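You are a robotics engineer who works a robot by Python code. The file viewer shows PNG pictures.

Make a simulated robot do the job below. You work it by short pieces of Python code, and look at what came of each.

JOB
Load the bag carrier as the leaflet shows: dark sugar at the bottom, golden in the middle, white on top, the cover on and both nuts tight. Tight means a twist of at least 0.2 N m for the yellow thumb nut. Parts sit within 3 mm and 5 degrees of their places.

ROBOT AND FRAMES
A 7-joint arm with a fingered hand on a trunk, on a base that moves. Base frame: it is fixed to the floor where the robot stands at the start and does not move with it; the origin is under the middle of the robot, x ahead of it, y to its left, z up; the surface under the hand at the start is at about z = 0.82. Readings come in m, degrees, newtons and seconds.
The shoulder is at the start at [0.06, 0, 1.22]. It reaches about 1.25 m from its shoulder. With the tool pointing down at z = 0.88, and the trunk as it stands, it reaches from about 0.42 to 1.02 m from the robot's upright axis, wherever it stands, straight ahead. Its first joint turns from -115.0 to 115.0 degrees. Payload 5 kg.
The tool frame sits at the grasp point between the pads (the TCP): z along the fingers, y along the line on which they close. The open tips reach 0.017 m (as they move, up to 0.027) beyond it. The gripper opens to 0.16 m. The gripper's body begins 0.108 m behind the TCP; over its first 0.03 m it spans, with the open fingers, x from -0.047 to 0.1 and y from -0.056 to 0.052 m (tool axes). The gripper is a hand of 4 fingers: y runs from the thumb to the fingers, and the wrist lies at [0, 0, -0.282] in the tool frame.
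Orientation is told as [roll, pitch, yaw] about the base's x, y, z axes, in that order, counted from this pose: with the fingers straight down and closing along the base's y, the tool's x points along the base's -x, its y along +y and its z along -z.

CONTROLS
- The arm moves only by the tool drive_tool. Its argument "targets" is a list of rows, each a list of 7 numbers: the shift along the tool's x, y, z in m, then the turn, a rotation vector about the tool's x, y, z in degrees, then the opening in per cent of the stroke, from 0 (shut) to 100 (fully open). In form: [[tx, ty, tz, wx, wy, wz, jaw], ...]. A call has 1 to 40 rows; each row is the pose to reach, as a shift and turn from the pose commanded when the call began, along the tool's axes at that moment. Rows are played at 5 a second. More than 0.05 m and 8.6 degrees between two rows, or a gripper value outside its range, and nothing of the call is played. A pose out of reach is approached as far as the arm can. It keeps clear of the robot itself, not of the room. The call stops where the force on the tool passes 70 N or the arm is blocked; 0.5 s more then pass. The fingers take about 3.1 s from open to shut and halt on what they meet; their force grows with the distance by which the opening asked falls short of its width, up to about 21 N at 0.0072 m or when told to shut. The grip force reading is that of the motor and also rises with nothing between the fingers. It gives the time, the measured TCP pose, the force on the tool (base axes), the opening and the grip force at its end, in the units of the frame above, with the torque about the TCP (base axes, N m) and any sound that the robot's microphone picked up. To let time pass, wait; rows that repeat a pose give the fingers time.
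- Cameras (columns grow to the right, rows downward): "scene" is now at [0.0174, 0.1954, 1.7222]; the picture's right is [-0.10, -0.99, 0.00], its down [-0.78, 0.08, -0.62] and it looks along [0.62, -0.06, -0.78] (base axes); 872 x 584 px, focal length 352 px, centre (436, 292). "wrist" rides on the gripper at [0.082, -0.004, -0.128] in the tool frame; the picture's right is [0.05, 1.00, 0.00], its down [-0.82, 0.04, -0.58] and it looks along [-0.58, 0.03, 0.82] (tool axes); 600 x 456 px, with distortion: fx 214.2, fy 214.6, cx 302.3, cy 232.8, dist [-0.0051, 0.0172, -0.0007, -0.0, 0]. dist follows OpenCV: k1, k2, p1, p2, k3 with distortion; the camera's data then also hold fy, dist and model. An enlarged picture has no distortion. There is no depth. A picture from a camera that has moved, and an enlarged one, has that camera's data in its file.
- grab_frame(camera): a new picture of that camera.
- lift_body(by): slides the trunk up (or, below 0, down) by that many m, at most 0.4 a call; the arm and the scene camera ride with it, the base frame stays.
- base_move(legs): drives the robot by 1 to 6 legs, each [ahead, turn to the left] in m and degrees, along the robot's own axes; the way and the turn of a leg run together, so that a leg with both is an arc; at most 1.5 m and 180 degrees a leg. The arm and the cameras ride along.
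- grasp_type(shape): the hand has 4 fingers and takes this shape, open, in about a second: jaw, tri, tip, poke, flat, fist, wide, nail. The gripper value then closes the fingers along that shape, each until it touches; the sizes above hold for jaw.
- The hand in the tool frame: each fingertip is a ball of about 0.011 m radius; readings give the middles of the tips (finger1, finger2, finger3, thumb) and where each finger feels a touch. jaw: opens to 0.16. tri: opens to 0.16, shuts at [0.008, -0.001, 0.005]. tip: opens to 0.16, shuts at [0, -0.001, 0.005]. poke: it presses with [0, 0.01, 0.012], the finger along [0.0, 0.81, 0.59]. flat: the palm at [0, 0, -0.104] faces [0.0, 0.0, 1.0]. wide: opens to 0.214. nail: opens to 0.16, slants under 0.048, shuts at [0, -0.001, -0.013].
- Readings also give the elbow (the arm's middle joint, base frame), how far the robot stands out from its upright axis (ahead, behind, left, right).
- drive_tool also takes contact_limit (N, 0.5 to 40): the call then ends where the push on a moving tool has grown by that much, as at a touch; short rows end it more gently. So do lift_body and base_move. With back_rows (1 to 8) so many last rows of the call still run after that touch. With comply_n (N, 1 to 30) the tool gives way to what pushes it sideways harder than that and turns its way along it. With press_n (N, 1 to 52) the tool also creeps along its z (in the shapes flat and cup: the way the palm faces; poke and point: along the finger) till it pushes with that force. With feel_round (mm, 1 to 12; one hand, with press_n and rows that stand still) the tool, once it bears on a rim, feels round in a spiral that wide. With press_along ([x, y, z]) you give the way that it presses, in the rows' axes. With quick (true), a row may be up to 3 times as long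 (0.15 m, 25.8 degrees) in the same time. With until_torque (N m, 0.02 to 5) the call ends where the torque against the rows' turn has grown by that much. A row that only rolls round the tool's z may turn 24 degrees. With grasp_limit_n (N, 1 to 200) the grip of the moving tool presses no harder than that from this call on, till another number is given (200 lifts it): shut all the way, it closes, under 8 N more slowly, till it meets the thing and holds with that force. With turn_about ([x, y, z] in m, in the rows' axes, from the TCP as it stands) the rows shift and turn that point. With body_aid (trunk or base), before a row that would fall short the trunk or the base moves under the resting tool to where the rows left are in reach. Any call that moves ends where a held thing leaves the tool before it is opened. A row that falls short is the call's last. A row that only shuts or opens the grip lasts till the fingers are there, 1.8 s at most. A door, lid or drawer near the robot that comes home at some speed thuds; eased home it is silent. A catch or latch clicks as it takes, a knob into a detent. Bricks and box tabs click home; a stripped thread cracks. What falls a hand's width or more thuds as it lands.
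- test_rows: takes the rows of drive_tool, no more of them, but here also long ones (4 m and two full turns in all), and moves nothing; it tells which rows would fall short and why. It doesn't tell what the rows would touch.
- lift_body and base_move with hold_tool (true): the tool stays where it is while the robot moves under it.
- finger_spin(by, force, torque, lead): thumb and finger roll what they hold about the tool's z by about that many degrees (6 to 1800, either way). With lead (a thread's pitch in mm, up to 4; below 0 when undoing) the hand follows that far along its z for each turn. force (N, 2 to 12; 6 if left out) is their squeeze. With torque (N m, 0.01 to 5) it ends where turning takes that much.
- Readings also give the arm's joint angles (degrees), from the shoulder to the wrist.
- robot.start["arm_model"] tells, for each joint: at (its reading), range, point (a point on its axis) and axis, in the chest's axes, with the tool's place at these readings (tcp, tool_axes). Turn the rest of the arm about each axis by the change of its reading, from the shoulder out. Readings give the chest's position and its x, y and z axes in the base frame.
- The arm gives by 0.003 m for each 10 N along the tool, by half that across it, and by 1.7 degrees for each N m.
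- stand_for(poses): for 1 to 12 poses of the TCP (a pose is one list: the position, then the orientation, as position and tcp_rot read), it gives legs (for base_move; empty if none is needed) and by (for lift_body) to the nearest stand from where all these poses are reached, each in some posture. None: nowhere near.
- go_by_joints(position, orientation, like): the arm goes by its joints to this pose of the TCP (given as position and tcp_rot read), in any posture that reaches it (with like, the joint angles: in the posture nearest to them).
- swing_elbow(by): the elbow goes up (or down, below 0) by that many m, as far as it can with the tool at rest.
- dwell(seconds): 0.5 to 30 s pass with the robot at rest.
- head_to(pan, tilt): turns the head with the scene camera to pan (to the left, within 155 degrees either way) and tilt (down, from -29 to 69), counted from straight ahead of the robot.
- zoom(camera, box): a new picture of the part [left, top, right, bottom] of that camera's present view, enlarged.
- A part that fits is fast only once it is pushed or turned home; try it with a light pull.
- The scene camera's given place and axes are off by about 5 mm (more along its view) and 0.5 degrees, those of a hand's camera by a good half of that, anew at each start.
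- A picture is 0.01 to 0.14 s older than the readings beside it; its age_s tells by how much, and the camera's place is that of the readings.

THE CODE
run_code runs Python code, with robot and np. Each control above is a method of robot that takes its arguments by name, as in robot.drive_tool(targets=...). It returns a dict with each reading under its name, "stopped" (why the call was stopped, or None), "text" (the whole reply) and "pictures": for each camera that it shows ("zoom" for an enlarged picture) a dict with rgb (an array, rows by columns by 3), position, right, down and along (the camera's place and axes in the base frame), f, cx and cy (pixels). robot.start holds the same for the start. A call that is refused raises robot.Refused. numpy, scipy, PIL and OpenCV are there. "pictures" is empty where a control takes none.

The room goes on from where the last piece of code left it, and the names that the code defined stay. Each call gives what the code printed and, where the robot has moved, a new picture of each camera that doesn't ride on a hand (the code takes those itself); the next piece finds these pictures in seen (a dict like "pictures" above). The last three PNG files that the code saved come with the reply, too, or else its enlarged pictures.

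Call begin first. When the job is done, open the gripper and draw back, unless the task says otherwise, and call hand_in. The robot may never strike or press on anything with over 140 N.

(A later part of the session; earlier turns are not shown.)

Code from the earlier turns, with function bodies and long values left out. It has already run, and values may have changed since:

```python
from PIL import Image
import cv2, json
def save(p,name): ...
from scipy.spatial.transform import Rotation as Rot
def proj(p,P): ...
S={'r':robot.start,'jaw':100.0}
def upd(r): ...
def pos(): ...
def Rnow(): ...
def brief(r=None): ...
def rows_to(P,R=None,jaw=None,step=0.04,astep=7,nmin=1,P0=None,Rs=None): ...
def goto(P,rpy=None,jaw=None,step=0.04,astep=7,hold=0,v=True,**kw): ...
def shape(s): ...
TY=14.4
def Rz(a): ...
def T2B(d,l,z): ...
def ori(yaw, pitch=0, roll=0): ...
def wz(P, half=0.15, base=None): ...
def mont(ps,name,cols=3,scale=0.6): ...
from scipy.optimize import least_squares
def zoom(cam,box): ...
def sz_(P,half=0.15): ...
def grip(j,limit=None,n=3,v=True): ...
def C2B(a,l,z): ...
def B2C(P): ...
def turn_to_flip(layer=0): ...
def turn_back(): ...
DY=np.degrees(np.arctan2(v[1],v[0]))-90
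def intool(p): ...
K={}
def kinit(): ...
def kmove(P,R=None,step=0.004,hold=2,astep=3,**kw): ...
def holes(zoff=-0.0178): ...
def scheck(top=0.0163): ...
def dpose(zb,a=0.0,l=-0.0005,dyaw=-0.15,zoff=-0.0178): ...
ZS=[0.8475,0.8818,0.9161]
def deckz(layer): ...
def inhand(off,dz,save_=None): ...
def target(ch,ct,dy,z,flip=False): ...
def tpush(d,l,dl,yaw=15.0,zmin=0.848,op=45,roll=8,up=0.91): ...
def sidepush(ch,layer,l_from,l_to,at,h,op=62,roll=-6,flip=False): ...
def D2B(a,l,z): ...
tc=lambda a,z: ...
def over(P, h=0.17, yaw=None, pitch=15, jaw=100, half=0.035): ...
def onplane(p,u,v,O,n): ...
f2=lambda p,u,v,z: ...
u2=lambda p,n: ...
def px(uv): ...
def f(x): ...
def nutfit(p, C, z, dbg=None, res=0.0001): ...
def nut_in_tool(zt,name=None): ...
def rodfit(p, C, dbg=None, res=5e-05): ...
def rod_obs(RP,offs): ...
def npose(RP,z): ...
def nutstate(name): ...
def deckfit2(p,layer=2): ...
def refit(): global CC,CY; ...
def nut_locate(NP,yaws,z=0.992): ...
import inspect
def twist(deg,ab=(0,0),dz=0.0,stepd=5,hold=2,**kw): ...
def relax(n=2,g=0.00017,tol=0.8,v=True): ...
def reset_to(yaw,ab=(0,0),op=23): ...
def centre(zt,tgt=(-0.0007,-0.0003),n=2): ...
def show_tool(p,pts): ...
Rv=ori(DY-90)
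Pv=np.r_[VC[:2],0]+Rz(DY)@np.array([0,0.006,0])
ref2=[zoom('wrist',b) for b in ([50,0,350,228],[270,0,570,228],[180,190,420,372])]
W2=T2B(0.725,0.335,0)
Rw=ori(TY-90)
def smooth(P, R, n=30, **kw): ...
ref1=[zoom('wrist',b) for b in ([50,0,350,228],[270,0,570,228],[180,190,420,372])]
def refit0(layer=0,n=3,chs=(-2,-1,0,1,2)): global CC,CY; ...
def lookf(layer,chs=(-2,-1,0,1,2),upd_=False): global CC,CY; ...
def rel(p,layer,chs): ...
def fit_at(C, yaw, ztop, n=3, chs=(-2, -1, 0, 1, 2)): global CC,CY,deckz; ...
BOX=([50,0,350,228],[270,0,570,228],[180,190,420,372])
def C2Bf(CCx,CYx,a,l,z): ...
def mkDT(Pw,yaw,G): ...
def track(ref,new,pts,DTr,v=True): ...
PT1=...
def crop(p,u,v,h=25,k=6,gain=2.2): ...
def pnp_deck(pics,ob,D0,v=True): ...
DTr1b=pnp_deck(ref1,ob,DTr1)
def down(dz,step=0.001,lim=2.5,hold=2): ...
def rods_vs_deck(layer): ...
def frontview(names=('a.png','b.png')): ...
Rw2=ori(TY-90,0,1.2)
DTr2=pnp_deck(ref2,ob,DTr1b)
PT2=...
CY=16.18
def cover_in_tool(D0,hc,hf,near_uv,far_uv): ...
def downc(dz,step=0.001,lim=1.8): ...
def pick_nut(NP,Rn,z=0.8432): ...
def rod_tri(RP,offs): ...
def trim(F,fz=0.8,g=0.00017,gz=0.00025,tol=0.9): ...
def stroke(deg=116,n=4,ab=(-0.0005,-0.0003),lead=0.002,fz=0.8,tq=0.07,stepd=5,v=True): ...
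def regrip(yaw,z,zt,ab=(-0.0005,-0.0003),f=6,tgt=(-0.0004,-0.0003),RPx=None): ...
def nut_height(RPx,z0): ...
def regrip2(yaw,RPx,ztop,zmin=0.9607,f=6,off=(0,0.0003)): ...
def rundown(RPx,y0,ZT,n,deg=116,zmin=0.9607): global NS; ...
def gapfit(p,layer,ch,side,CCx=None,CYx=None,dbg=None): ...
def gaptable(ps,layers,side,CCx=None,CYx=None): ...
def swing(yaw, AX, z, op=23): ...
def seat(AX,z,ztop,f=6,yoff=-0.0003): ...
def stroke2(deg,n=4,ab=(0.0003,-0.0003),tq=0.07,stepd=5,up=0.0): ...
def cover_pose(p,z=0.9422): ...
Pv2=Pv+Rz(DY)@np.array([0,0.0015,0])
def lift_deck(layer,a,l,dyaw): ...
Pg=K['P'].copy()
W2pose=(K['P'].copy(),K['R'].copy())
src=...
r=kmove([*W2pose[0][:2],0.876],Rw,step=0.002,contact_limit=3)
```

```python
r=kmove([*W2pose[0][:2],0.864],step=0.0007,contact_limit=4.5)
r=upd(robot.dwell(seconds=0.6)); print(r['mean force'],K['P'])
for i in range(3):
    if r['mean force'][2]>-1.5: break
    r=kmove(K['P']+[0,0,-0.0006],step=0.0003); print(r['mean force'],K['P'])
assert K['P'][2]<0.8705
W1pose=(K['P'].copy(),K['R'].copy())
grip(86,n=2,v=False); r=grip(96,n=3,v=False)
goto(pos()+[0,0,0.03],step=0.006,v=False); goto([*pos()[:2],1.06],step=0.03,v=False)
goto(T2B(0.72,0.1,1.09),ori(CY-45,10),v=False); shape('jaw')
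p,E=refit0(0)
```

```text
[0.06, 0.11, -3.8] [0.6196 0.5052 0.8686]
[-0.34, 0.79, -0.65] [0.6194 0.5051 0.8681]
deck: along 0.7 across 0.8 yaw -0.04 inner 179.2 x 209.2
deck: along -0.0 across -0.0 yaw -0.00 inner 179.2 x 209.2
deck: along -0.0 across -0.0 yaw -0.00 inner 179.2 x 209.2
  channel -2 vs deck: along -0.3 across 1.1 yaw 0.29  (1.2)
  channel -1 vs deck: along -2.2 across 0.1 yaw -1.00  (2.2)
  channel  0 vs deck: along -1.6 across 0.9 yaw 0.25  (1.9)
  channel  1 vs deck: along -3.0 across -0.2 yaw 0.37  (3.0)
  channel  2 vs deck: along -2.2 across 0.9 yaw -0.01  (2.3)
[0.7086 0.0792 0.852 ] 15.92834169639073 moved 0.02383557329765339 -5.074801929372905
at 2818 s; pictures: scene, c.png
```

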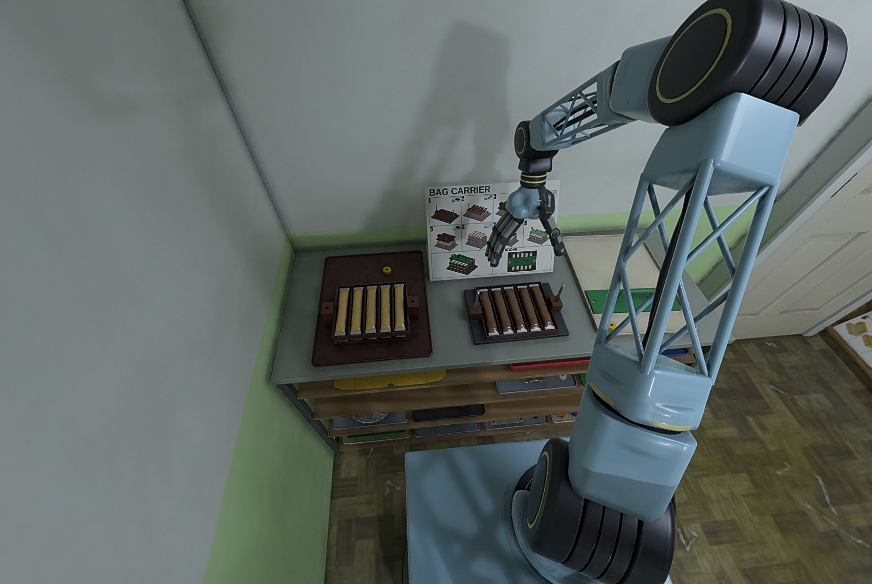

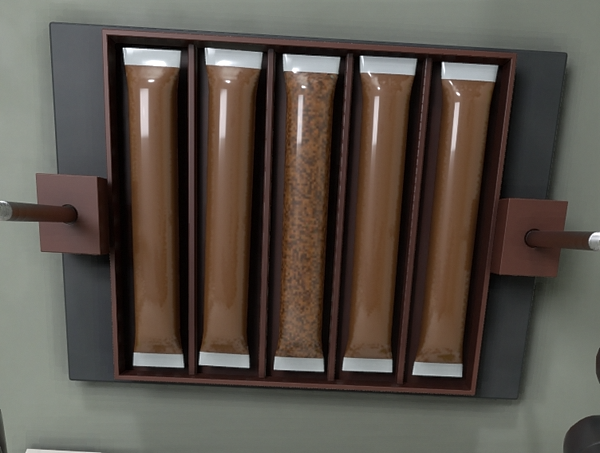

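```python
def nudge2(ch,layer,da,at,l0=0.0,flip=False,f=2.3):
    zs=ZS[layer]; op=20; R=ori(CY-(180 if flip else 0),0,-15); tip=np.array([0,op*0.0016/2+0.011,0.006]); side=1 if flip else -1
    tc=lambda a,l,z: C2B(a,ch*0.0418+l,z)-R@tip
    goto(tc(at,l0,0.99),R,jaw=op,hold=3,v=False)
    while abs(S['r']['grip_width']-op*0.0016)>0.003: goto(pos(),hold=2,v=False)
    kinit(); r=kmove(tc(at,l0,zs+0.05),R,step=0.01,contact_limit=3,hold=1); assert not r['stopped']
    r=kmove(tc(at,l0,zs+0.028),step=0.006,contact_limit=3,hold=1); assert not r['stopped']
    def end():
        E_=C2B(side*0.085,ch*0.0418,zs); p=wz(E_,0.06); uv=proj(p,C2B(side*0.094,ch*0.0418,zs+0.0045))[0]
        g=gapfit(p,layer,ch,side); return -side*g[0]/1000,g[1],g[2],uv[1]>2,p
    e0,lat0,w,ok,p=end(); print('gap0 %.1f lat %.1f w %.1f'%(abs(e0)*1000,lat0,w),ok); assert ok and 28<w<32
    r=upd(robot.drive_tool(targets=rows_to(tc(at,l0,zs+0.016),None,step=0.002,P0=K['P'],Rs=K['R']),contact_limit=2.0))
    dn=Rnow().T@np.array([0,0,-1.]); st=np.sign(da)*min(abs(da),0.003); trav=0
    for it in range(9):
        dv=Rnow().T@(Rz(CY)@np.array([st,0,0])); trav+=st
        rows=[[0,0,0,0,0,0,op]]*(2 if it==0 else 0)+[[*(dv*k/3),0,0,0,op] for k in (1,2,3,3,3)]
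        r=upd(robot.drive_tool(targets=[[float(x) for x in rw] for rw in rows],press_n=f,press_along=[float(x) for x in dn]))
        e,lat,w,ok,p=end(); print(' hand %.1f'%(trav*1000),r['wrist_force'],'bag moved %.1f lat %.1f w %.1f'%((e-e0)*1000,lat-lat0,w))
        rem=da-(e-e0)
        if not ok or not 28<w<32 or abs(trav)>abs(da)+0.009 or (e-e0)*np.sign(da)<-0.001 or np.hypot(*r['wrist_force'][:2])>3.5: print('guard stop'); break
        if rem*np.sign(da)<0.0004: break
        st=np.sign(da)*min(0.0016,max(0.001,abs(rem)))
    goto(pos()+[0,0,0.015],step=0.004,v=False); e,lat,w,ok,p=end(); print(' after lift %.1f lat %.1f'%((e-e0)*1000,lat-lat0))
    goto([*pos()[:2],1.0],step=0.025,v=False)
nudge2(0,0,0.0018,-0.025,l0=E[0][1])
nudge2(-1,0,0.0024,-0.040,l0=E[-1][1])
turn_to_flip()
nudge2(1,0,0.0032,0.026,l0=E[1][1],flip=True)
nudge2(2,0,0.0024,0.028,l0=E[2][1],flip=True)
p,E=lookf(0)
```

```text
gap0 3.4 lat 0.3 w 29.8 True
 hand 1.8 [-0.3, -0.7, 3.5] bag moved 1.2 lat -0.1 w 29.9
 hand 2.8 [-0.1, -0.7, 1.8] bag moved 1.6 lat -0.0 w 30.1
 after lift 1.5 lat -0.0
gap0 3.1 lat 1.5 w 30.1 True
 hand 2.4 [-1.1, -1.0, 3.8] bag moved 1.1 lat 0.7 w 29.8
 hand 3.7 [-0.2, 0.2, 1.8] bag moved 1.2 lat 0.4 w 29.7
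 hand 4.9 [-0.5, 1.0, 2.8] bag moved 1.3 lat 0.0 w 29.8
 hand 6.1 [-0.4, -0.4, 2.1] bag moved 1.3 lat 0.4 w 30.0
 hand 7.1 [-0.9, 0.0, 2.7] bag moved 1.4 lat 0.5 w 30.0
 hand 8.1 [0.8, -0.5, 3.1] bag moved 2.3 lat 0.3 w 29.6
 after lift 2.3 lat 0.4
gap0 8.4 lat 0.5 w 29.8 True
 hand 3.0 [-0.5, -1.3, 3.2] bag moved 1.2 lat -1.0 w 30.0
 hand 4.6 [0.0, 0.1, 0.8] bag moved 1.7 lat -1.7 w 29.8
 hand 6.1 [-0.3, 1.0, 2.9] bag moved 2.2 lat -5.1 w 30.1
 hand 7.1 [0.1, -0.3, 3.6] bag moved 2.9 lat -2.9 w 29.8
 after lift 2.8 lat 0.9
gap0 7.5 lat 0.7 w 29.8 True
 hand 2.4 [-0.1, 0.0, 1.3] bag moved 0.5 lat -0.4 w 29.8
 hand 4.0 [-1.3, -0.4, 2.8] bag moved 1.4 lat 0.1 w 30.0
 hand 5.0 [-0.7, 0.2, 3.2] bag moved 1.6 lat 0.1 w 30.0
 hand 6.0 [-0.7, -0.2, 2.9] bag moved 1.6 lat 0.7 w 30.0
 hand 7.0 [0.2, 0.2, 1.0] bag moved 1.8 lat 0.3 w 30.0
 hand 8.0 [-0.4, 0.0, 4.4] bag moved 2.4 lat 0.1 w 29.7
 after lift 2.5 lat 0.0
deck: along -0.6 across -1.4 yaw 0.00 inner 179.4 x 209.5
  channel -2 vs deck: along -0.4 across 1.1 yaw 0.29  (1.2)
  channel -1 vs deck: along 0.2 across 0.2 yaw -1.21  (0.2)
  channel  0 vs deck: along -0.1 across 0.9 yaw 0.26  (0.9)
  channel  1 vs deck: along -0.2 across -2.7 yaw -0.58  (2.7)
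  channel  2 vs deck: along 0.3 across 1.0 yaw -0.03  (1.0)
at 2897 s; pictures: scene, c.png
```

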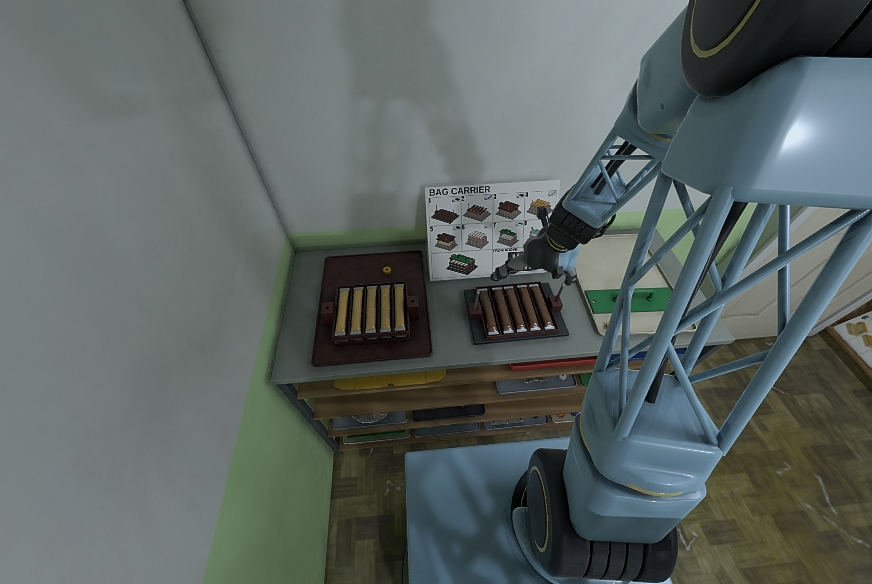

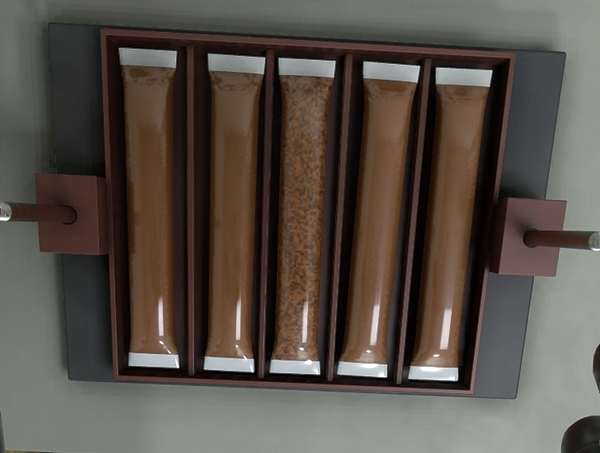

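```python
sidepush(1,0,-0.0220,-0.0186,0.022,0.0155,op=75,flip=True)
turn_back(); p,E=refit0(0,n=4)
```

```text
ball [ 21.8736 -22.5772  15.4623] [0.0003 0.07   0.0065]
ball [ 21.541  -18.759   15.0358] [0.05, 0.19, 0.18] None
deck: along -0.6 across -0.7 yaw 0.02 inner 179.4 x 209.4
deck: along -0.0 across 0.0 yaw 0.00 inner 179.4 x 209.4
deck: along -0.0 across 0.0 yaw 0.00 inner 179.4 x 209.4
  channel -2 vs deck: along -0.3 across 1.2 yaw 0.32  (1.2)
  channel -1 vs deck: along 0.2 across 0.2 yaw -1.21  (0.3)
  channel  0 vs deck: along -0.1 across 0.9 yaw 0.21  (0.9)
  channel  1 vs deck: along -0.2 across 1.4 yaw 0.90  (1.4)
  channel  2 vs deck: along 0.3 across 0.9 yaw -0.09  (1.0)
[0.7082 0.0784 0.852 ] 15.944669138732822 moved 0.024728847740395354 -5.0584744870308125
at 2922 s; pictures: scene, c.png
```

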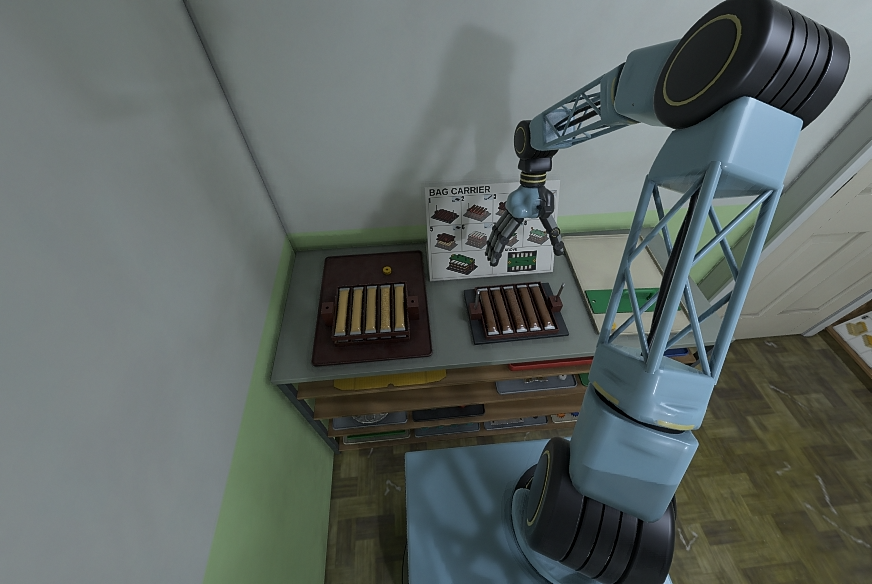

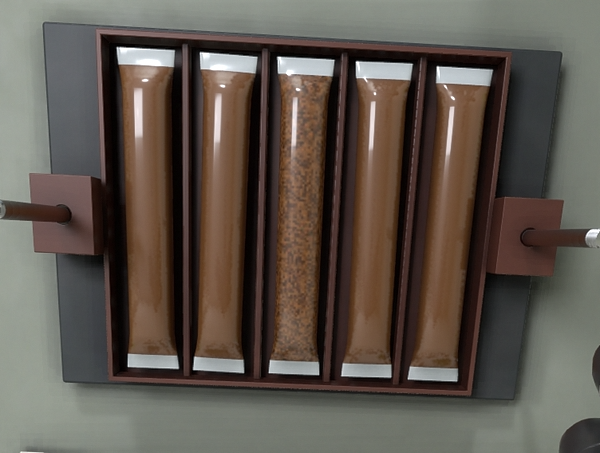

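```python
CC=np.array([0.7084,0.0789,0.852]); CY=15.92; CCb,CYb=CC.copy(),CY
def track2(ref,new,pts,DTr,Eo,En):
    ob=[]; g=lambda p: cv2.normalize(cv2.GaussianBlur(np.sqrt(p['rgb'].astype(np.float32).mean(2)),(0,0),1),None,0,255,cv2.NORM_MINMAX).astype(np.uint8)
    for pr,pn,uv in zip(ref,new,pts):
        A=cv2.copyMakeBorder(g(pr),80,80,80,80,cv2.BORDER_REPLICATE); B=cv2.copyMakeBorder(g(pn),80,80,80,80,cv2.BORDER_REPLICATE); q=intool(pr)
        for u,v_ in uv:
            dr=q['along']+q['right']*(u-q['cx'])/q['f']+q['down']*(v_-q['cy'])/q['f']
            o=DTr[1].T@(q['position']-DTr[0]); dd=DTr[1].T@dr; M=o+dd*(-0.0045-o[2])/dd[2]; e0=proj(q,DTr[0]+DTr[1]@M)[0]-np.array([u,v_])
            ch=int(round(M[1]/0.0418)); d=np.array(En[ch])-np.array(Eo[ch]); th=np.radians(d[2])
            M=M+np.array([d[0]/1000-th*(M[1]-ch*0.0418),d[1]/1000+th*M[0],0])
            u2_,v2_=np.round(proj(q,DTr[0]+DTr[1]@M)[0]-e0).astype(int); h=10; s=22
            t=A[v_+80-h:v_+81+h,u+80-h:u+81+h]; w=B[v2_+80-h-s:v2_+81+h+s,u2_+80-h-s:u2_+81+h+s]
            sc=cv2.resize(cv2.matchTemplate(w,t,cv2.TM_CCOEFF_NORMED),None,fx=8,fy=8,interpolation=cv2.INTER_CUBIC); _,mx,_,loc=cv2.minMaxLoc(sc)
            if mx>0.85: ob.append((intool(pn),M,np.array([u2_,v2_])+(np.array(loc)+0.5)/8-0.5-s,e0))
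    def f(x):
        R=Rot.from_rotvec(x[3:]).as_matrix()@DTr[1]
        return np.concatenate([proj(p,DTr[0]+x[:3]+R@M)[0]-uv-e0 for p,M,uv,e0 in ob])
    s=least_squares(f,np.zeros(6),x_scale=0.001,loss='soft_l1',f_scale=0.5)
    print('n',len(ob),'rms %.2f'%np.sqrt(np.mean(s.fun**2)),'shift',s.x[:3]*1000,'rot',np.degrees(s.x[3:])); assert len(ob)>=10
    return DTr[0]+s.x[:3],Rot.from_rotvec(s.x[3:]).as_matrix()@DTr[1]
EoG={-2:(-4.1,-0.55,-1.0),-1:(-3.4,-1.55,-0.15),0:(-0.75,0.2,-0.45),1:(-2.65,-1.95,-1.23),2:(0.7,0.35,-0.72)}
EnG={-2:(0.3,0.2,-0.77),-1:(-0.6,-0.2,-0.21),0:(0.3,0.1,-0.28),1:(-0.7,-0.3,-0.58),2:(-0.5,0.8,-0.87)}
goto([*W1pose[0][:2],1.06],ori(TY-45,5),v=False); goto([*W1pose[0][:2],1.04],Rw,v=False)
shape('wide')
goto([*W1pose[0][:2],0.94],Rw,jaw=96,step=0.025,hold=3,v=False)
kinit(); r=kmove([*W1pose[0][:2],0.90],Rw,step=0.008,contact_limit=3)
r=kmove([*W1pose[0][:2],0.8763-0.0125],step=0.004,contact_limit=2.5); assert not r['stopped']
grip(90,8,n=2,v=False); r=grip(84,8,n=3,v=False); r=grip(70,20,n=3)
kinit(); r=kmove(K['P']+[0,0,0.007],step=0.001,contact_limit=10); brief(r)
new1=[zoom('wrist',b) for b in BOX]; DT=track2(ref1,new1,PT1,DTr1b,EoG,EnG)
goto(pos()+[0,0,0.02],step=0.005,v=False); smooth([*pos()[:2],0.99],Rnow(),n=12)
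AIM=(-0.0005,-0.0008,-0.05)
def approach(AIM,zoff=-0.0178):
    kinit(); Rs=[K['R']]
    for k in range(4): kmove(K['P']+[0,0,-0.0025],hold=1); Rs.append(K['R'])
    K['R']=Rot.from_matrix(Rs).mean().as_matrix()
    P,R=dpose(0.960,*AIM,zoff=zoff); r=kmove(P,R,step=0.003,contact_limit=3); print(holes(zoff).round(1).tolist(),r.get('mean force'),r['stopped']); assert not r['stopped']
    K['R']=R; P,R=dpose(0.9555,*AIM,zoff=zoff); r=kmove(P,R,step=0.002,contact_limit=3); print(holes(zoff).round(1).tolist(),r.get('mean force'),r['stopped'])
P,R=dpose(0.976,*AIM); smooth(P,R,n=30)
new1=[zoom('wrist',b) for b in BOX]; DT=track2(ref1,new1,PT1,DTr1b,EoG,EnG)
approach(AIM); scheck()
```

```text
t 2937.0 pos [0.6178, 0.5042, 0.8656] rot [-0.1, -0.3, -75.6] F [-0.4, -0.3, 2.6] T [-0.12, 0.13, 0.02] w 0.1885 ff 19.9 stop None
    {'mean force': [-0.72, -0.49, 1.39], 'touch': [[0.0304, 0.0923, -0.0096], [0.0007, 0.0919, -0.01], [-0.0304, 0.0924, -0.0095], [-0.0007, -0.094, -0.0099]], "joints allow a turn about the tool's z of": [190.0, -250.0]}
    tips [[0.0291, 0.101, -0.0016], [0.0006, 0.1018, -0.0015], [-0.03, 0.1029, -0.0005], [0.0006, -0.1062, -0.0038]]
t 2939.1 pos [0.6196, 0.5054, 0.871] rot [0.1, -0.2, -75.6] F [0.3, 0.5, -4.2] T [0.05, 0.02, 0.02] w 0.188 ff 19.5 stop None
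    {'mean force': [-0.01, -0.18, -3.95], 'touch': [[0.03, 0.0916, -0.0101], [-0.0002, 0.0918, -0.0099], [-0.0303, 0.0916, -0.0104], [0.0004, -0.0935, -0.0091]], "joints allow a turn about the tool's z of": [190.0, -250.0]}
n 15 rms 1.02 shift [-0.1373 -0.0262 -0.1873] rot [-0.1993  0.6759 -0.3738]
t 2943.4 pos [0.618, 0.5039, 0.9901] rot [0.1, -0.2, -75.6] F [0.4, 0.0, -4.0] T [0.02, 0.02, 0.01] w 0.1889 ff 19.5 stop None
    {'touch': [[0.0298, 0.0902, -0.0101], [0.0, 0.0912, -0.0104], [-0.0301, 0.0917, -0.0091], [-0.0005, -0.0945, -0.0102]], "joints allow a turn about the tool's z of": [190.0, -250.0]}
t 2949.8 pos [0.711, 0.0805, 0.9846] rot [-0.6, -1.2, -74.4] F [0.4, -0.5, -4.4] T [0.01, 0.01, -0.01] w 0.1868 ff 19.7 stop None
    {'touch': [[0.0303, 0.0906, -0.0087], [0.0005, 0.0911, -0.0092], [-0.0303, 0.0923, -0.0092], [-0.0003, -0.0945, -0.0093]], "joints allow a turn about the tool's z of": [240.0, -220.0]}
n 15 rms 1.08 shift [-0.1412 -0.7015  0.3645] rot [ 0.015   0.3317 -0.388 ]
[[0.2, 122.9, 960.7], [-1.0, -123.5, 959.8]] [-0.02, 0.09, -4.13] None
[[-0.2, 121.9, 956.0], [-1.2, -124.5, 955.0]] [-0.19, 0.06, -4.1] None
at 2954 s; pictures: scene, a.png, b.png
```

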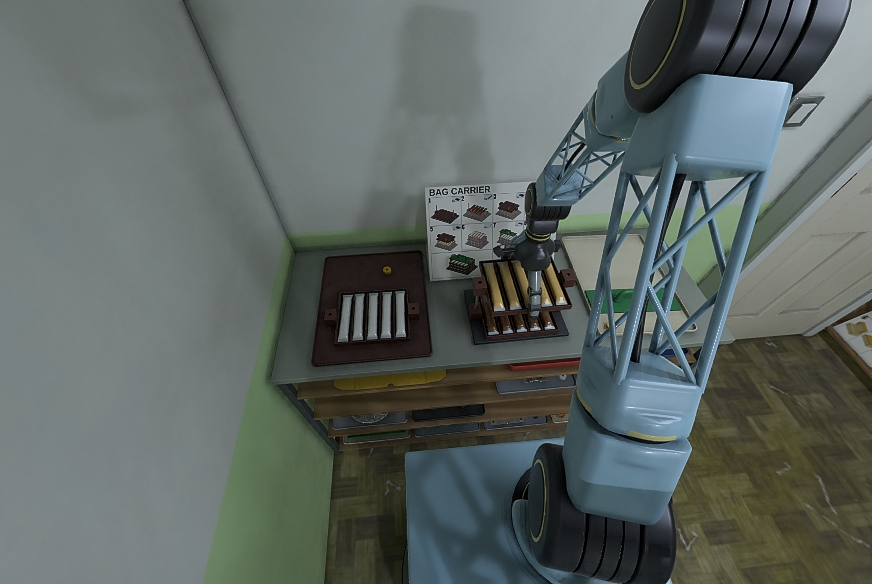

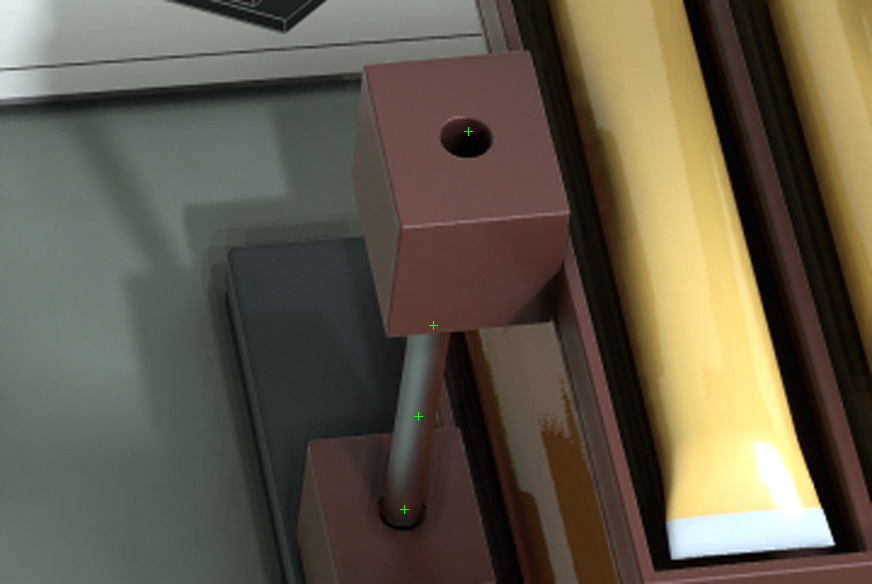

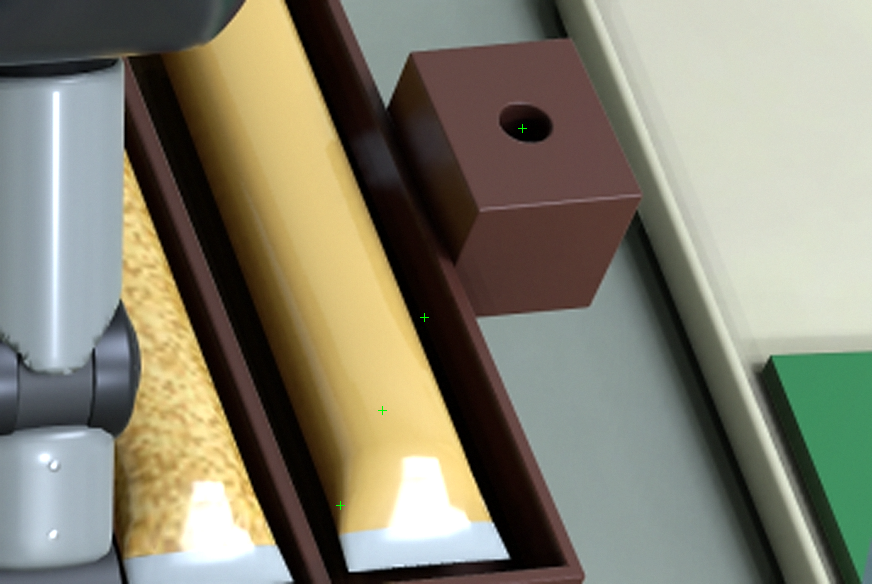

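```python
new1=[zoom('wrist',b) for b in BOX]
Ms=[(0,(-89.4,104.4,0)),(1,(91.9,106.9,0)),(1,(89.6,104.6,0)),(0,(-19.6,107.1,0)),(1,(19.6,107.1,0)),(2,(91.9,-106.9,0)),(2,(89.5,-104.5,0)),(2,(-19.6,-107.3,16.3)),(2,(19.6,-107.3,16.3))]
def corner_crops(pics,D,name):
    uv=[np.round(proj(intool(pics[i]),D[0]+D[1]@(np.array(M)/1000))[0]).astype(int) for i,M in Ms]
    mont([crop(pics[i],int(u),int(max(v,0))) for (i,M),(u,v) in zip(Ms,uv)],name,cols=5,scale=1); return uv
uvs=corner_crops(new1,DT,'a.png'); print(uvs)
```

```text
[array([56,  6]), array([520,  39]), array([502,  54]), array([407,   7]), array([170,  18]), array([515, 323]), array([511, 319]), array([231, 356]), array([337, 358])]
at 2954 s; pictures: a.png
```

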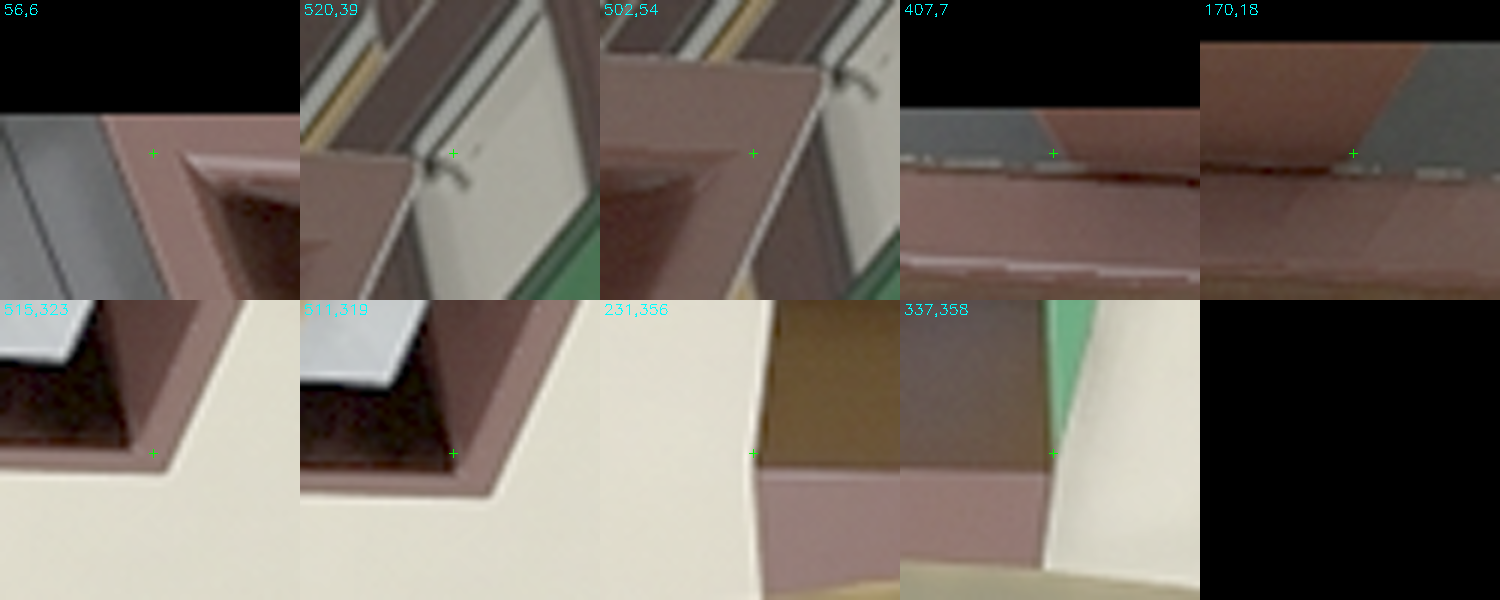

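```python
uv=[(60.5,6),(514.5,40.2),(500.2,53.7),(410.7,10.2),(166.7,20.7),(517.3,326.7),(511.3,322.7),(231.3,358.8),(336.8,361.3)]
DT=pnp_deck(new1,[(i,u,M) for (i,M),u in zip(Ms,uv)],DT); print(holes().round(1).tolist())
refG=(new1,DT)
P,R=dpose(0.9555,*AIM); r=kmove(P,R,step=0.002,contact_limit=3); print(holes().round(1).tolist(),r.get('mean force'),r['stopped'])
scheck()
```

```text
rms 1.30 [-0.0103  0.0875 -0.2042] [-0.0345 -0.6809  0.0116] [ 0.8  1.6  1.4  0.3 -1.9  1.3 -2.6 -2.   2.5 -1.1 -0.9 -0.6  0.7 -0.3
 -0.3  0.4  0.2  0.5]
[[-0.1, 121.7, 954.8], [-1.2, -124.7, 956.7]]
[[-0.9, 122.4, 955.6], [-0.1, -124.0, 955.4]] [-0.03, 0.28, -4.32] None
at 2955 s; pictures: scene, a.png, b.png
```

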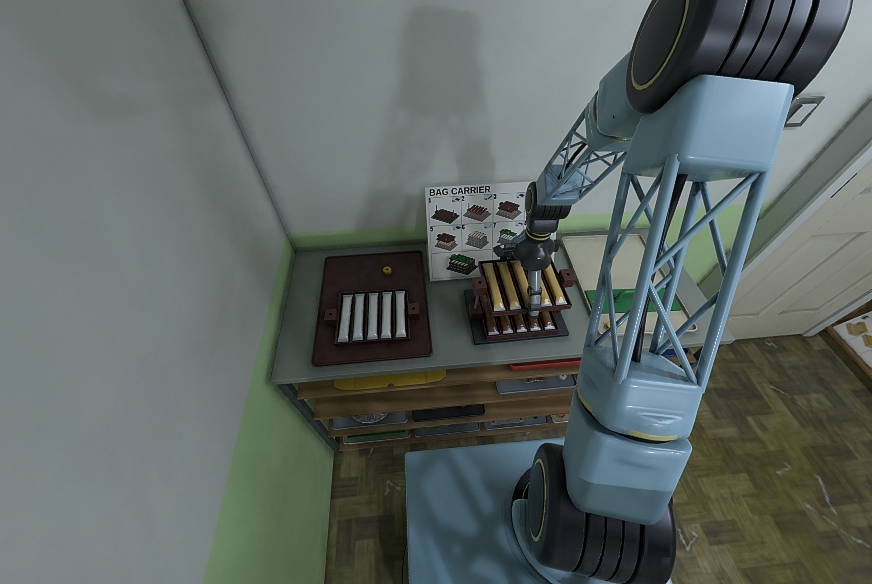

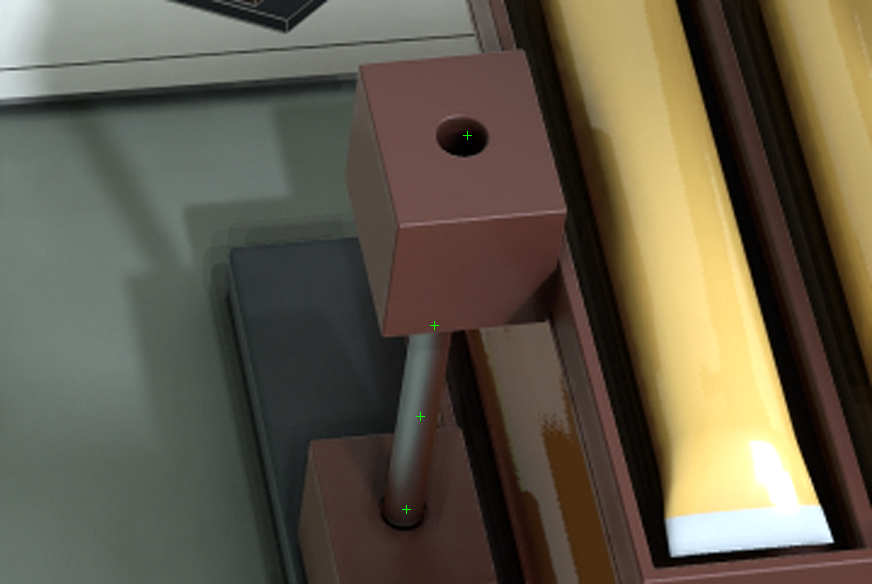

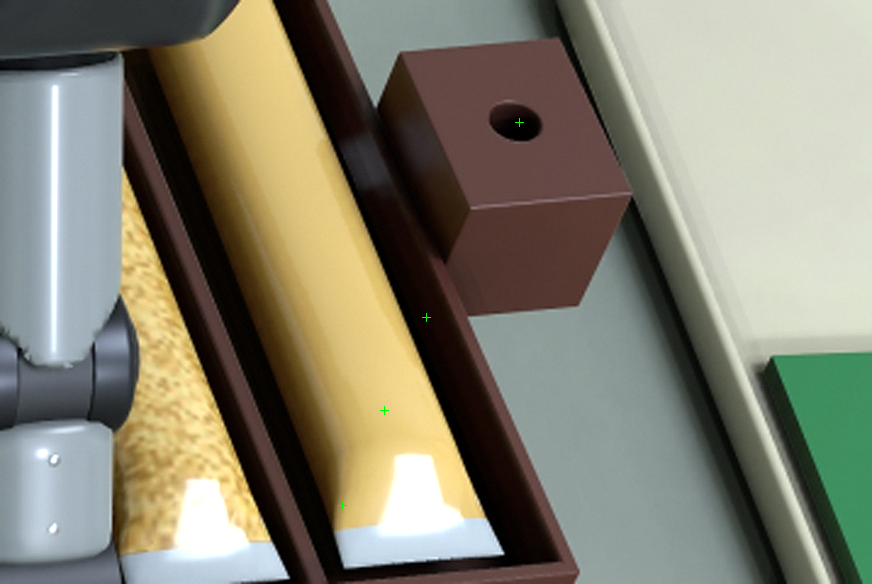

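```python
kmove(K['P'],Rz(-0.12)@K['R'],hold=1)
def insert(zseat):
    tries=0
    while holes()[:,2].mean()>zseat*1000+4.5:
        zb=holes()[:,2].mean()/1000; dz=min(0.005 if zb>0.939 else 0.015,zb-zseat-0.004)
        r=down(dz,0.001 if zb>0.939 else 0.002); F=np.array(r.get('mean force',r['wrist_force']))
        if r['stopped'] or F[2]>-2.8: return False
        if np.hypot(*F[:2])>0.8: kmove(K['P']+np.r_[F[:2]/np.hypot(*F[:2])*0.0004,0],hold=0)
    return True
ok=insert(0.8690); print(ok)
```

```text
[[-0.7, 122.5, 950.9], [-0.2, -123.9, 950.0]] [-0.1, -0.21, -4.15] [-0.02, 0.0, -0.05] None
[[-0.8, 122.4, 945.3], [-0.0, -124.0, 944.9]] [-0.23, 0.34, -4.2] [-0.02, -0.01, 0.04] None
[[-0.9, 122.7, 940.4], [-0.4, -123.6, 939.7]] [0.0, -0.33, -4.37] [-0.02, 0.0, -0.03] None
[[-1.3, 122.8, 935.2], [-0.7, -123.6, 934.5]] [-0.21, -0.07, -4.34] [0.01, 0.0, 0.03] None
[[-1.3, 122.7, 920.1], [-0.3, -123.7, 919.5]] [0.03, 0.1, -4.51] [0.0, 0.0, -0.01] None
[[-0.9, 122.8, 905.0], [-0.6, -123.6, 904.9]] [-0.32, -0.21, -4.3] [-0.04, -0.03, -0.1] None
[[-0.5, 122.6, 890.1], [-0.2, -123.8, 890.0]] [-0.4, -0.04, -4.5] [0.01, -0.01, -0.05] None
[[-0.8, 122.6, 875.7], [0.1, -123.8, 875.2]] [0.09, -0.49, -4.16] [0.0, -0.01, -0.02] None
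[[-1.2, 122.9, 873.2], [-0.4, -123.5, 872.8]] [-0.15, -0.41, -4.76] [-0.02, 0.01, -0.02] None
True
at 2973 s; pictures: scene
```

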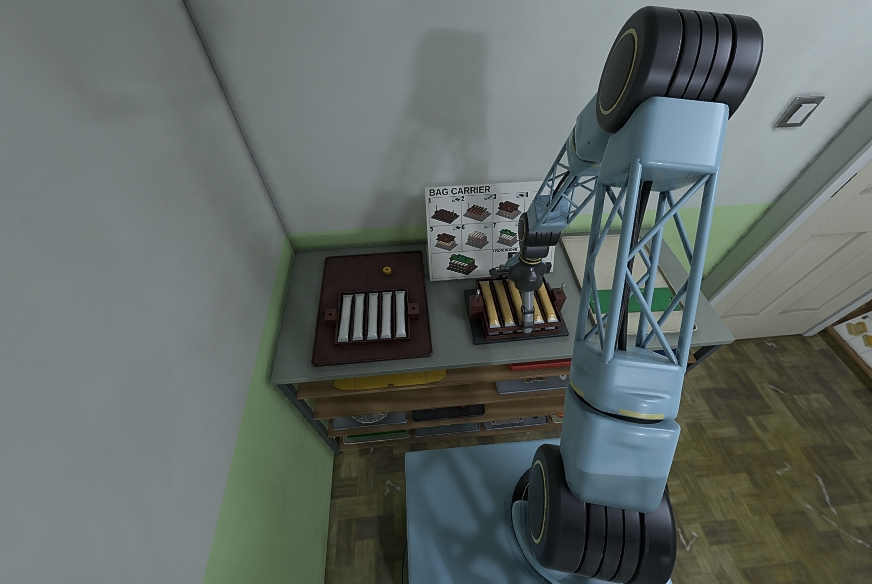

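```python
def seat_deck(zmax):
    r=down(0.007,0.0006,lim=4)
    r=upd(robot.dwell(seconds=0.6)); print(r['mean force'])
    for i in range(3):
        if r['mean force'][2]>-1.2: break
        r=kmove(K['P']+[0,0,-0.0006],step=0.0003); print(r['mean force'],holes().round(1).tolist())
    assert holes()[:,2].mean()<zmax
    grip(86,n=2,v=False); r=grip(96,n=3,v=False)
    goto(pos()+[0,0,0.03],step=0.006,v=False); goto([*pos()[:2],1.08],step=0.03,v=False)
    goto(C2B(0,0,1.10),ori(CY-45,10),v=False); shape('jaw')
kmove(K['P']+Rz(CY)@np.array([0.0003,0,0]),hold=1)
seat_deck(870.8)
p,E=refit0(1); o,dbg=rods_vs_deck(1)
FV4=frontview(); G4=gaptable(FV4,(0,1),-1); CC4,CY4=CC.copy(),CY
save(p,'a.png'); Image.fromarray(np.zeros((4,4,3),np.uint8)).save('c.png')
```

```text
[[-1.0, 122.7, 869.7], [-0.4, -123.7, 869.3]] [-0.3, 0.4, -2.6] [-0.03, -0.07, 0.0] STOP
[-0.86, -0.13, -2.54]
[-0.38, -0.16, -2.63] [[-1.0, 122.7, 869.4], [-0.4, -123.7, 869.0]]
[-0.99, -0.15, -0.27] [[-0.9, 122.7, 869.1], [-0.4, -123.7, 868.7]]
deck: along 0.2 across 1.1 yaw 0.14 inner 179.2 x 209.2
deck: along -0.0 across 0.0 yaw 0.00 inner 179.2 x 209.2
deck: along 0.0 across -0.0 yaw 0.00 inner 179.2 x 209.2
  channel -2 vs deck: along 0.1 across 0.2 yaw -0.80  (0.3)
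  channel -1 vs deck: along -0.7 across -0.3 yaw -0.22  (0.7)
  channel  0 vs deck: along 0.3 across 0.1 yaw -0.29  (0.3)
  channel  1 vs deck: along -0.8 across -0.3 yaw -0.55  (0.8)
  channel  2 vs deck: along -0.6 across 0.8 yaw -0.83  (1.0)
[0.7083 0.08   0.852 ] 16.0646251825387 moved 0.02318562782499698 -4.938518443224936
deck: along 0.0 across -0.0 yaw -0.00 inner 179.2 x 209.2
rod tips in deck frame [[-0.1, 124.1], [-0.6, -124.6]] deck vs rods: a 0.3 l 0.3 yaw 0.11
layer 0 -2: gap 5.4 lat -0.1 (w 29.9) | -1: gap 5.7 lat 1.5 (w 30.0) | 0: gap 5.6 lat 0.6 (w 30.0) | 1: gap 5.4 lat 0.4 (w 30.0) | 2: gap 5.9 lat 1.6 (w 30.0)
layer 1 -2: gap 6.0 lat 1.0 (w 29.9) | -1: gap 5.2 lat -0.1 (w 29.9) | 0: gap 6.2 lat 0.6 (w 29.9) | 1: gap 5.1 lat 0.9 (w 30.0) | 2: gap 5.1 lat 2.6 (w 30.0)
at 2996 s; pictures: scene, b.png, a.png
```

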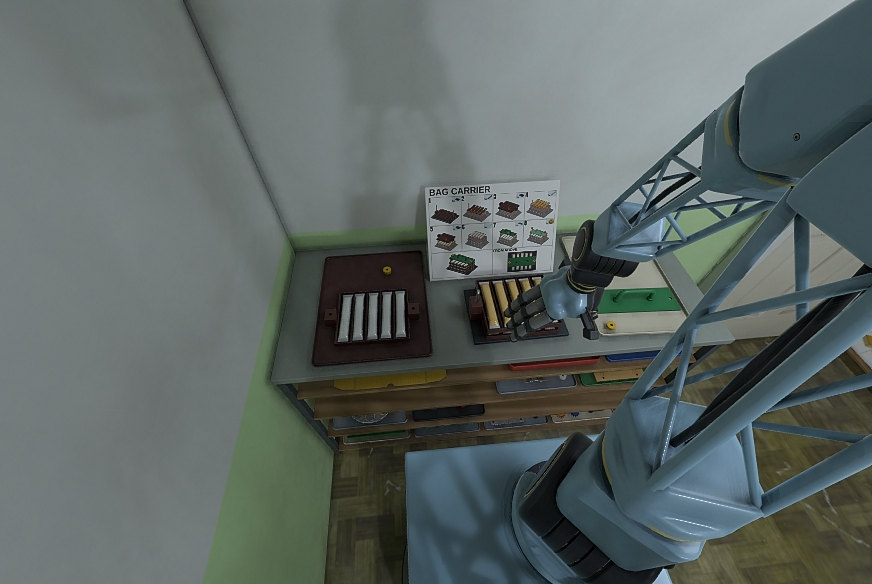

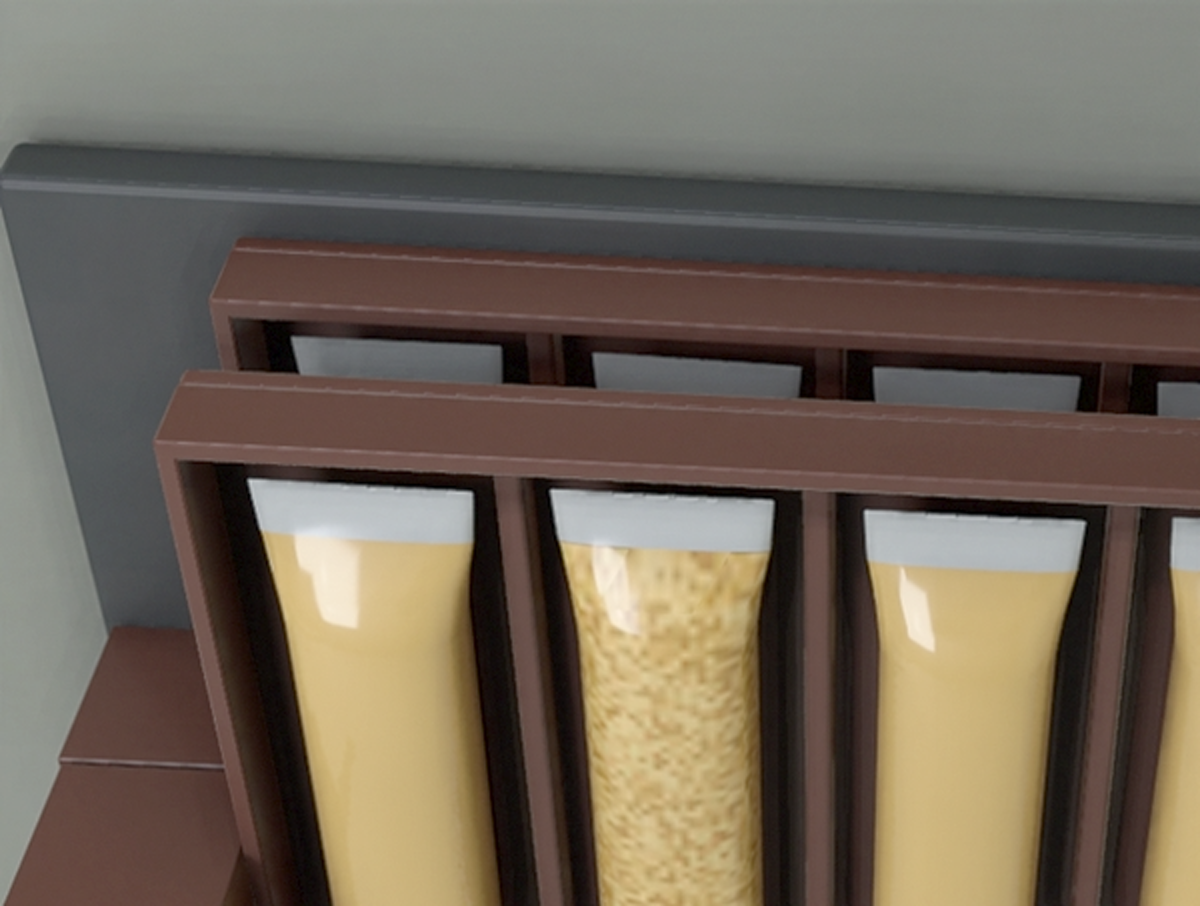

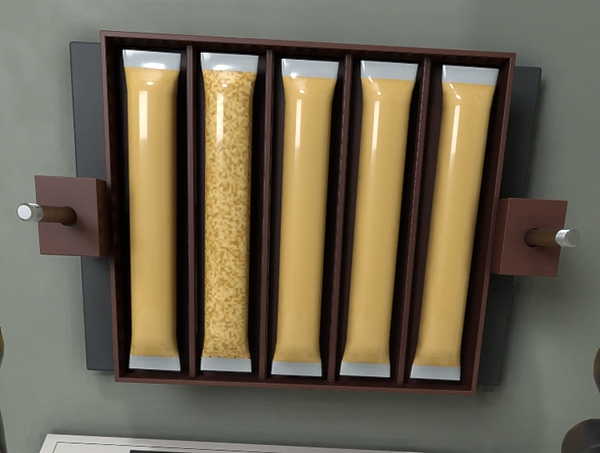

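```python
CC=np.array([0.7083,0.0791,0.852]); CY=15.93; CCb,CYb=CC.copy(),CY
goto(C2B(-0.05,0.1,1.08),ori(CY-20),v=False)
goto([*W2pose[0][:2],1.06],ori(TY-55),v=False); goto([*W2pose[0][:2],1.03],Rw2,v=False)
shape('wide')
goto([*W2pose[0][:2],0.91],Rw2,jaw=96,step=0.025,hold=3,v=False)
kinit(); r=kmove([*W2pose[0][:2],0.87],Rw2,step=0.008,contact_limit=3)
r=kmove([*W2pose[0][:2],0.845],step=0.004,contact_limit=2.5); assert not r['stopped']
r=kmove([*W2pose[0][:2],0.8332],step=0.003,contact_limit=2.5); assert not r['stopped']; print(K['P'])
grip(90,8,n=2,v=False); r=grip(84,8,n=3,v=False); r=grip(70,20,n=3)
kinit(); r=kmove(K['P']+[0,0,0.007],step=0.001,contact_limit=12); brief(r)
tz=np.array(r['touch'])[:,2]; assert tz[3]<-0.0055 and tz[:3].mean()<-0.003
goto(pos()+[0,0,0.015],step=0.005,v=False)
smooth([*pos()[:2],0.99],Rnow(),n=14)
EoW={-2:(-1.5,-0.25,-0.41),-1:(-2.2,-0.05,-1.6),0:(-2.0,-0.6,-0.12),1:(-1.75,-1.55,-0.53),2:(-0.3,-0.5,-1.53)}
EnW={-2:(0.05,0.6,-0.55),-1:(0.2,0.9,-1.46),0:(-0.3,0.25,-0.18),1:(0.5,1.15,0.21),2:(-0.8,-1.0,-1.35)}
new2=[zoom('wrist',b) for b in BOX]; DT=track2(ref2,new2,PT2,DTr2,EoW,EnW)
P,R=dpose(0.976,*AIM); smooth(P,R,n=28)
new2=[zoom('wrist',b) for b in BOX]; DT=track2(ref2,new2,PT2,DTr2,EoW,EnW)
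uvs=corner_crops(new2,DT,'a.png'); print(uvs)
```

```text
[0.6193 0.5045 0.8329]
t 3013.2 pos [0.6194, 0.5045, 0.8345] rot [1.5, 0.0, -75.5] F [0.4, -0.6, 2.5] T [0.03, 0.01, 0.02] w 0.1888 ff 19.7 stop None
    {'mean force': [-0.03, 0.05, 2.11], 'touch': [[0.0303, 0.0917, -0.0046], [0.0004, 0.0907, -0.0055], [-0.0302, 0.0911, -0.0061], [0.0004, -0.0949, -0.0107]], "joints allow a turn about the tool's z of": [190.0, -250.0]}
    tips [[0.0299, 0.1007, 0.001], [-0.0001, 0.1012, -0.0004], [-0.0302, 0.1001, -0.0004], [0.0, -0.1067, -0.0051]]
t 3015.2 pos [0.6194, 0.5033, 0.8389] rot [1.5, -0.1, -75.5] F [0.1, 0.0, -3.3] T [-0.01, -0.04, 0.0] w 0.1888 ff 20.0 stop None
    {'mean force': [0.14, -0.22, -4.19], 'touch': [[0.0303, 0.0907, -0.0052], [0.0001, 0.0915, -0.0045], [-0.03, 0.0912, -0.005], [-0.0003, -0.0944, -0.01]], "joints allow a turn about the tool's z of": [190.0, -250.0]}
t 3019.6 pos [0.62, 0.5037, 0.9894] rot [1.4, 0.0, -75.5] F [0.6, 0.2, -4.9] T [-0.03, -0.01, 0.01] w 0.1878 ff 19.6 stop None
    {'touch': [[0.0299, 0.0899, -0.0042], [0.0002, 0.0902, -0.0047], [-0.0302, 0.0899, -0.005], [0.0003, -0.0968, -0.0107]], "joints allow a turn about the tool's z of": [190.0, -250.0]}
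n 17 rms 0.48 shift [-0.0259 -0.3547  2.0679] rot [ 2.0215 -0.2664  0.2943]
t 3025.5 pos [0.7096, 0.0809, 0.9851] rot [1.6, 0.2, -74.3] F [1.0, -0.2, -4.3] T [0.01, -0.05, 0.0] w 0.1872 ff 19.8 stop None
    {'touch': [[0.0297, 0.0901, -0.0057], [-0.0001, 0.0893, -0.0037], [-0.0302, 0.0892, -0.0038], [-0.0001, -0.0959, -0.01]], "joints allow a turn about the tool's z of": [240.0, -220.0]}
n 17 rms 0.42 shift [-0.0284 -0.7306  2.3246] rot [2.1225 0.4688 0.2995]
[array([52,  2]), array([496,  55]), array([480,  69]), array([409,  12]), array([167,  27]), array([504, 314]), array([500, 310]), array([227, 352]), array([331, 352])]
at 3026 s; pictures: scene, a.png
```

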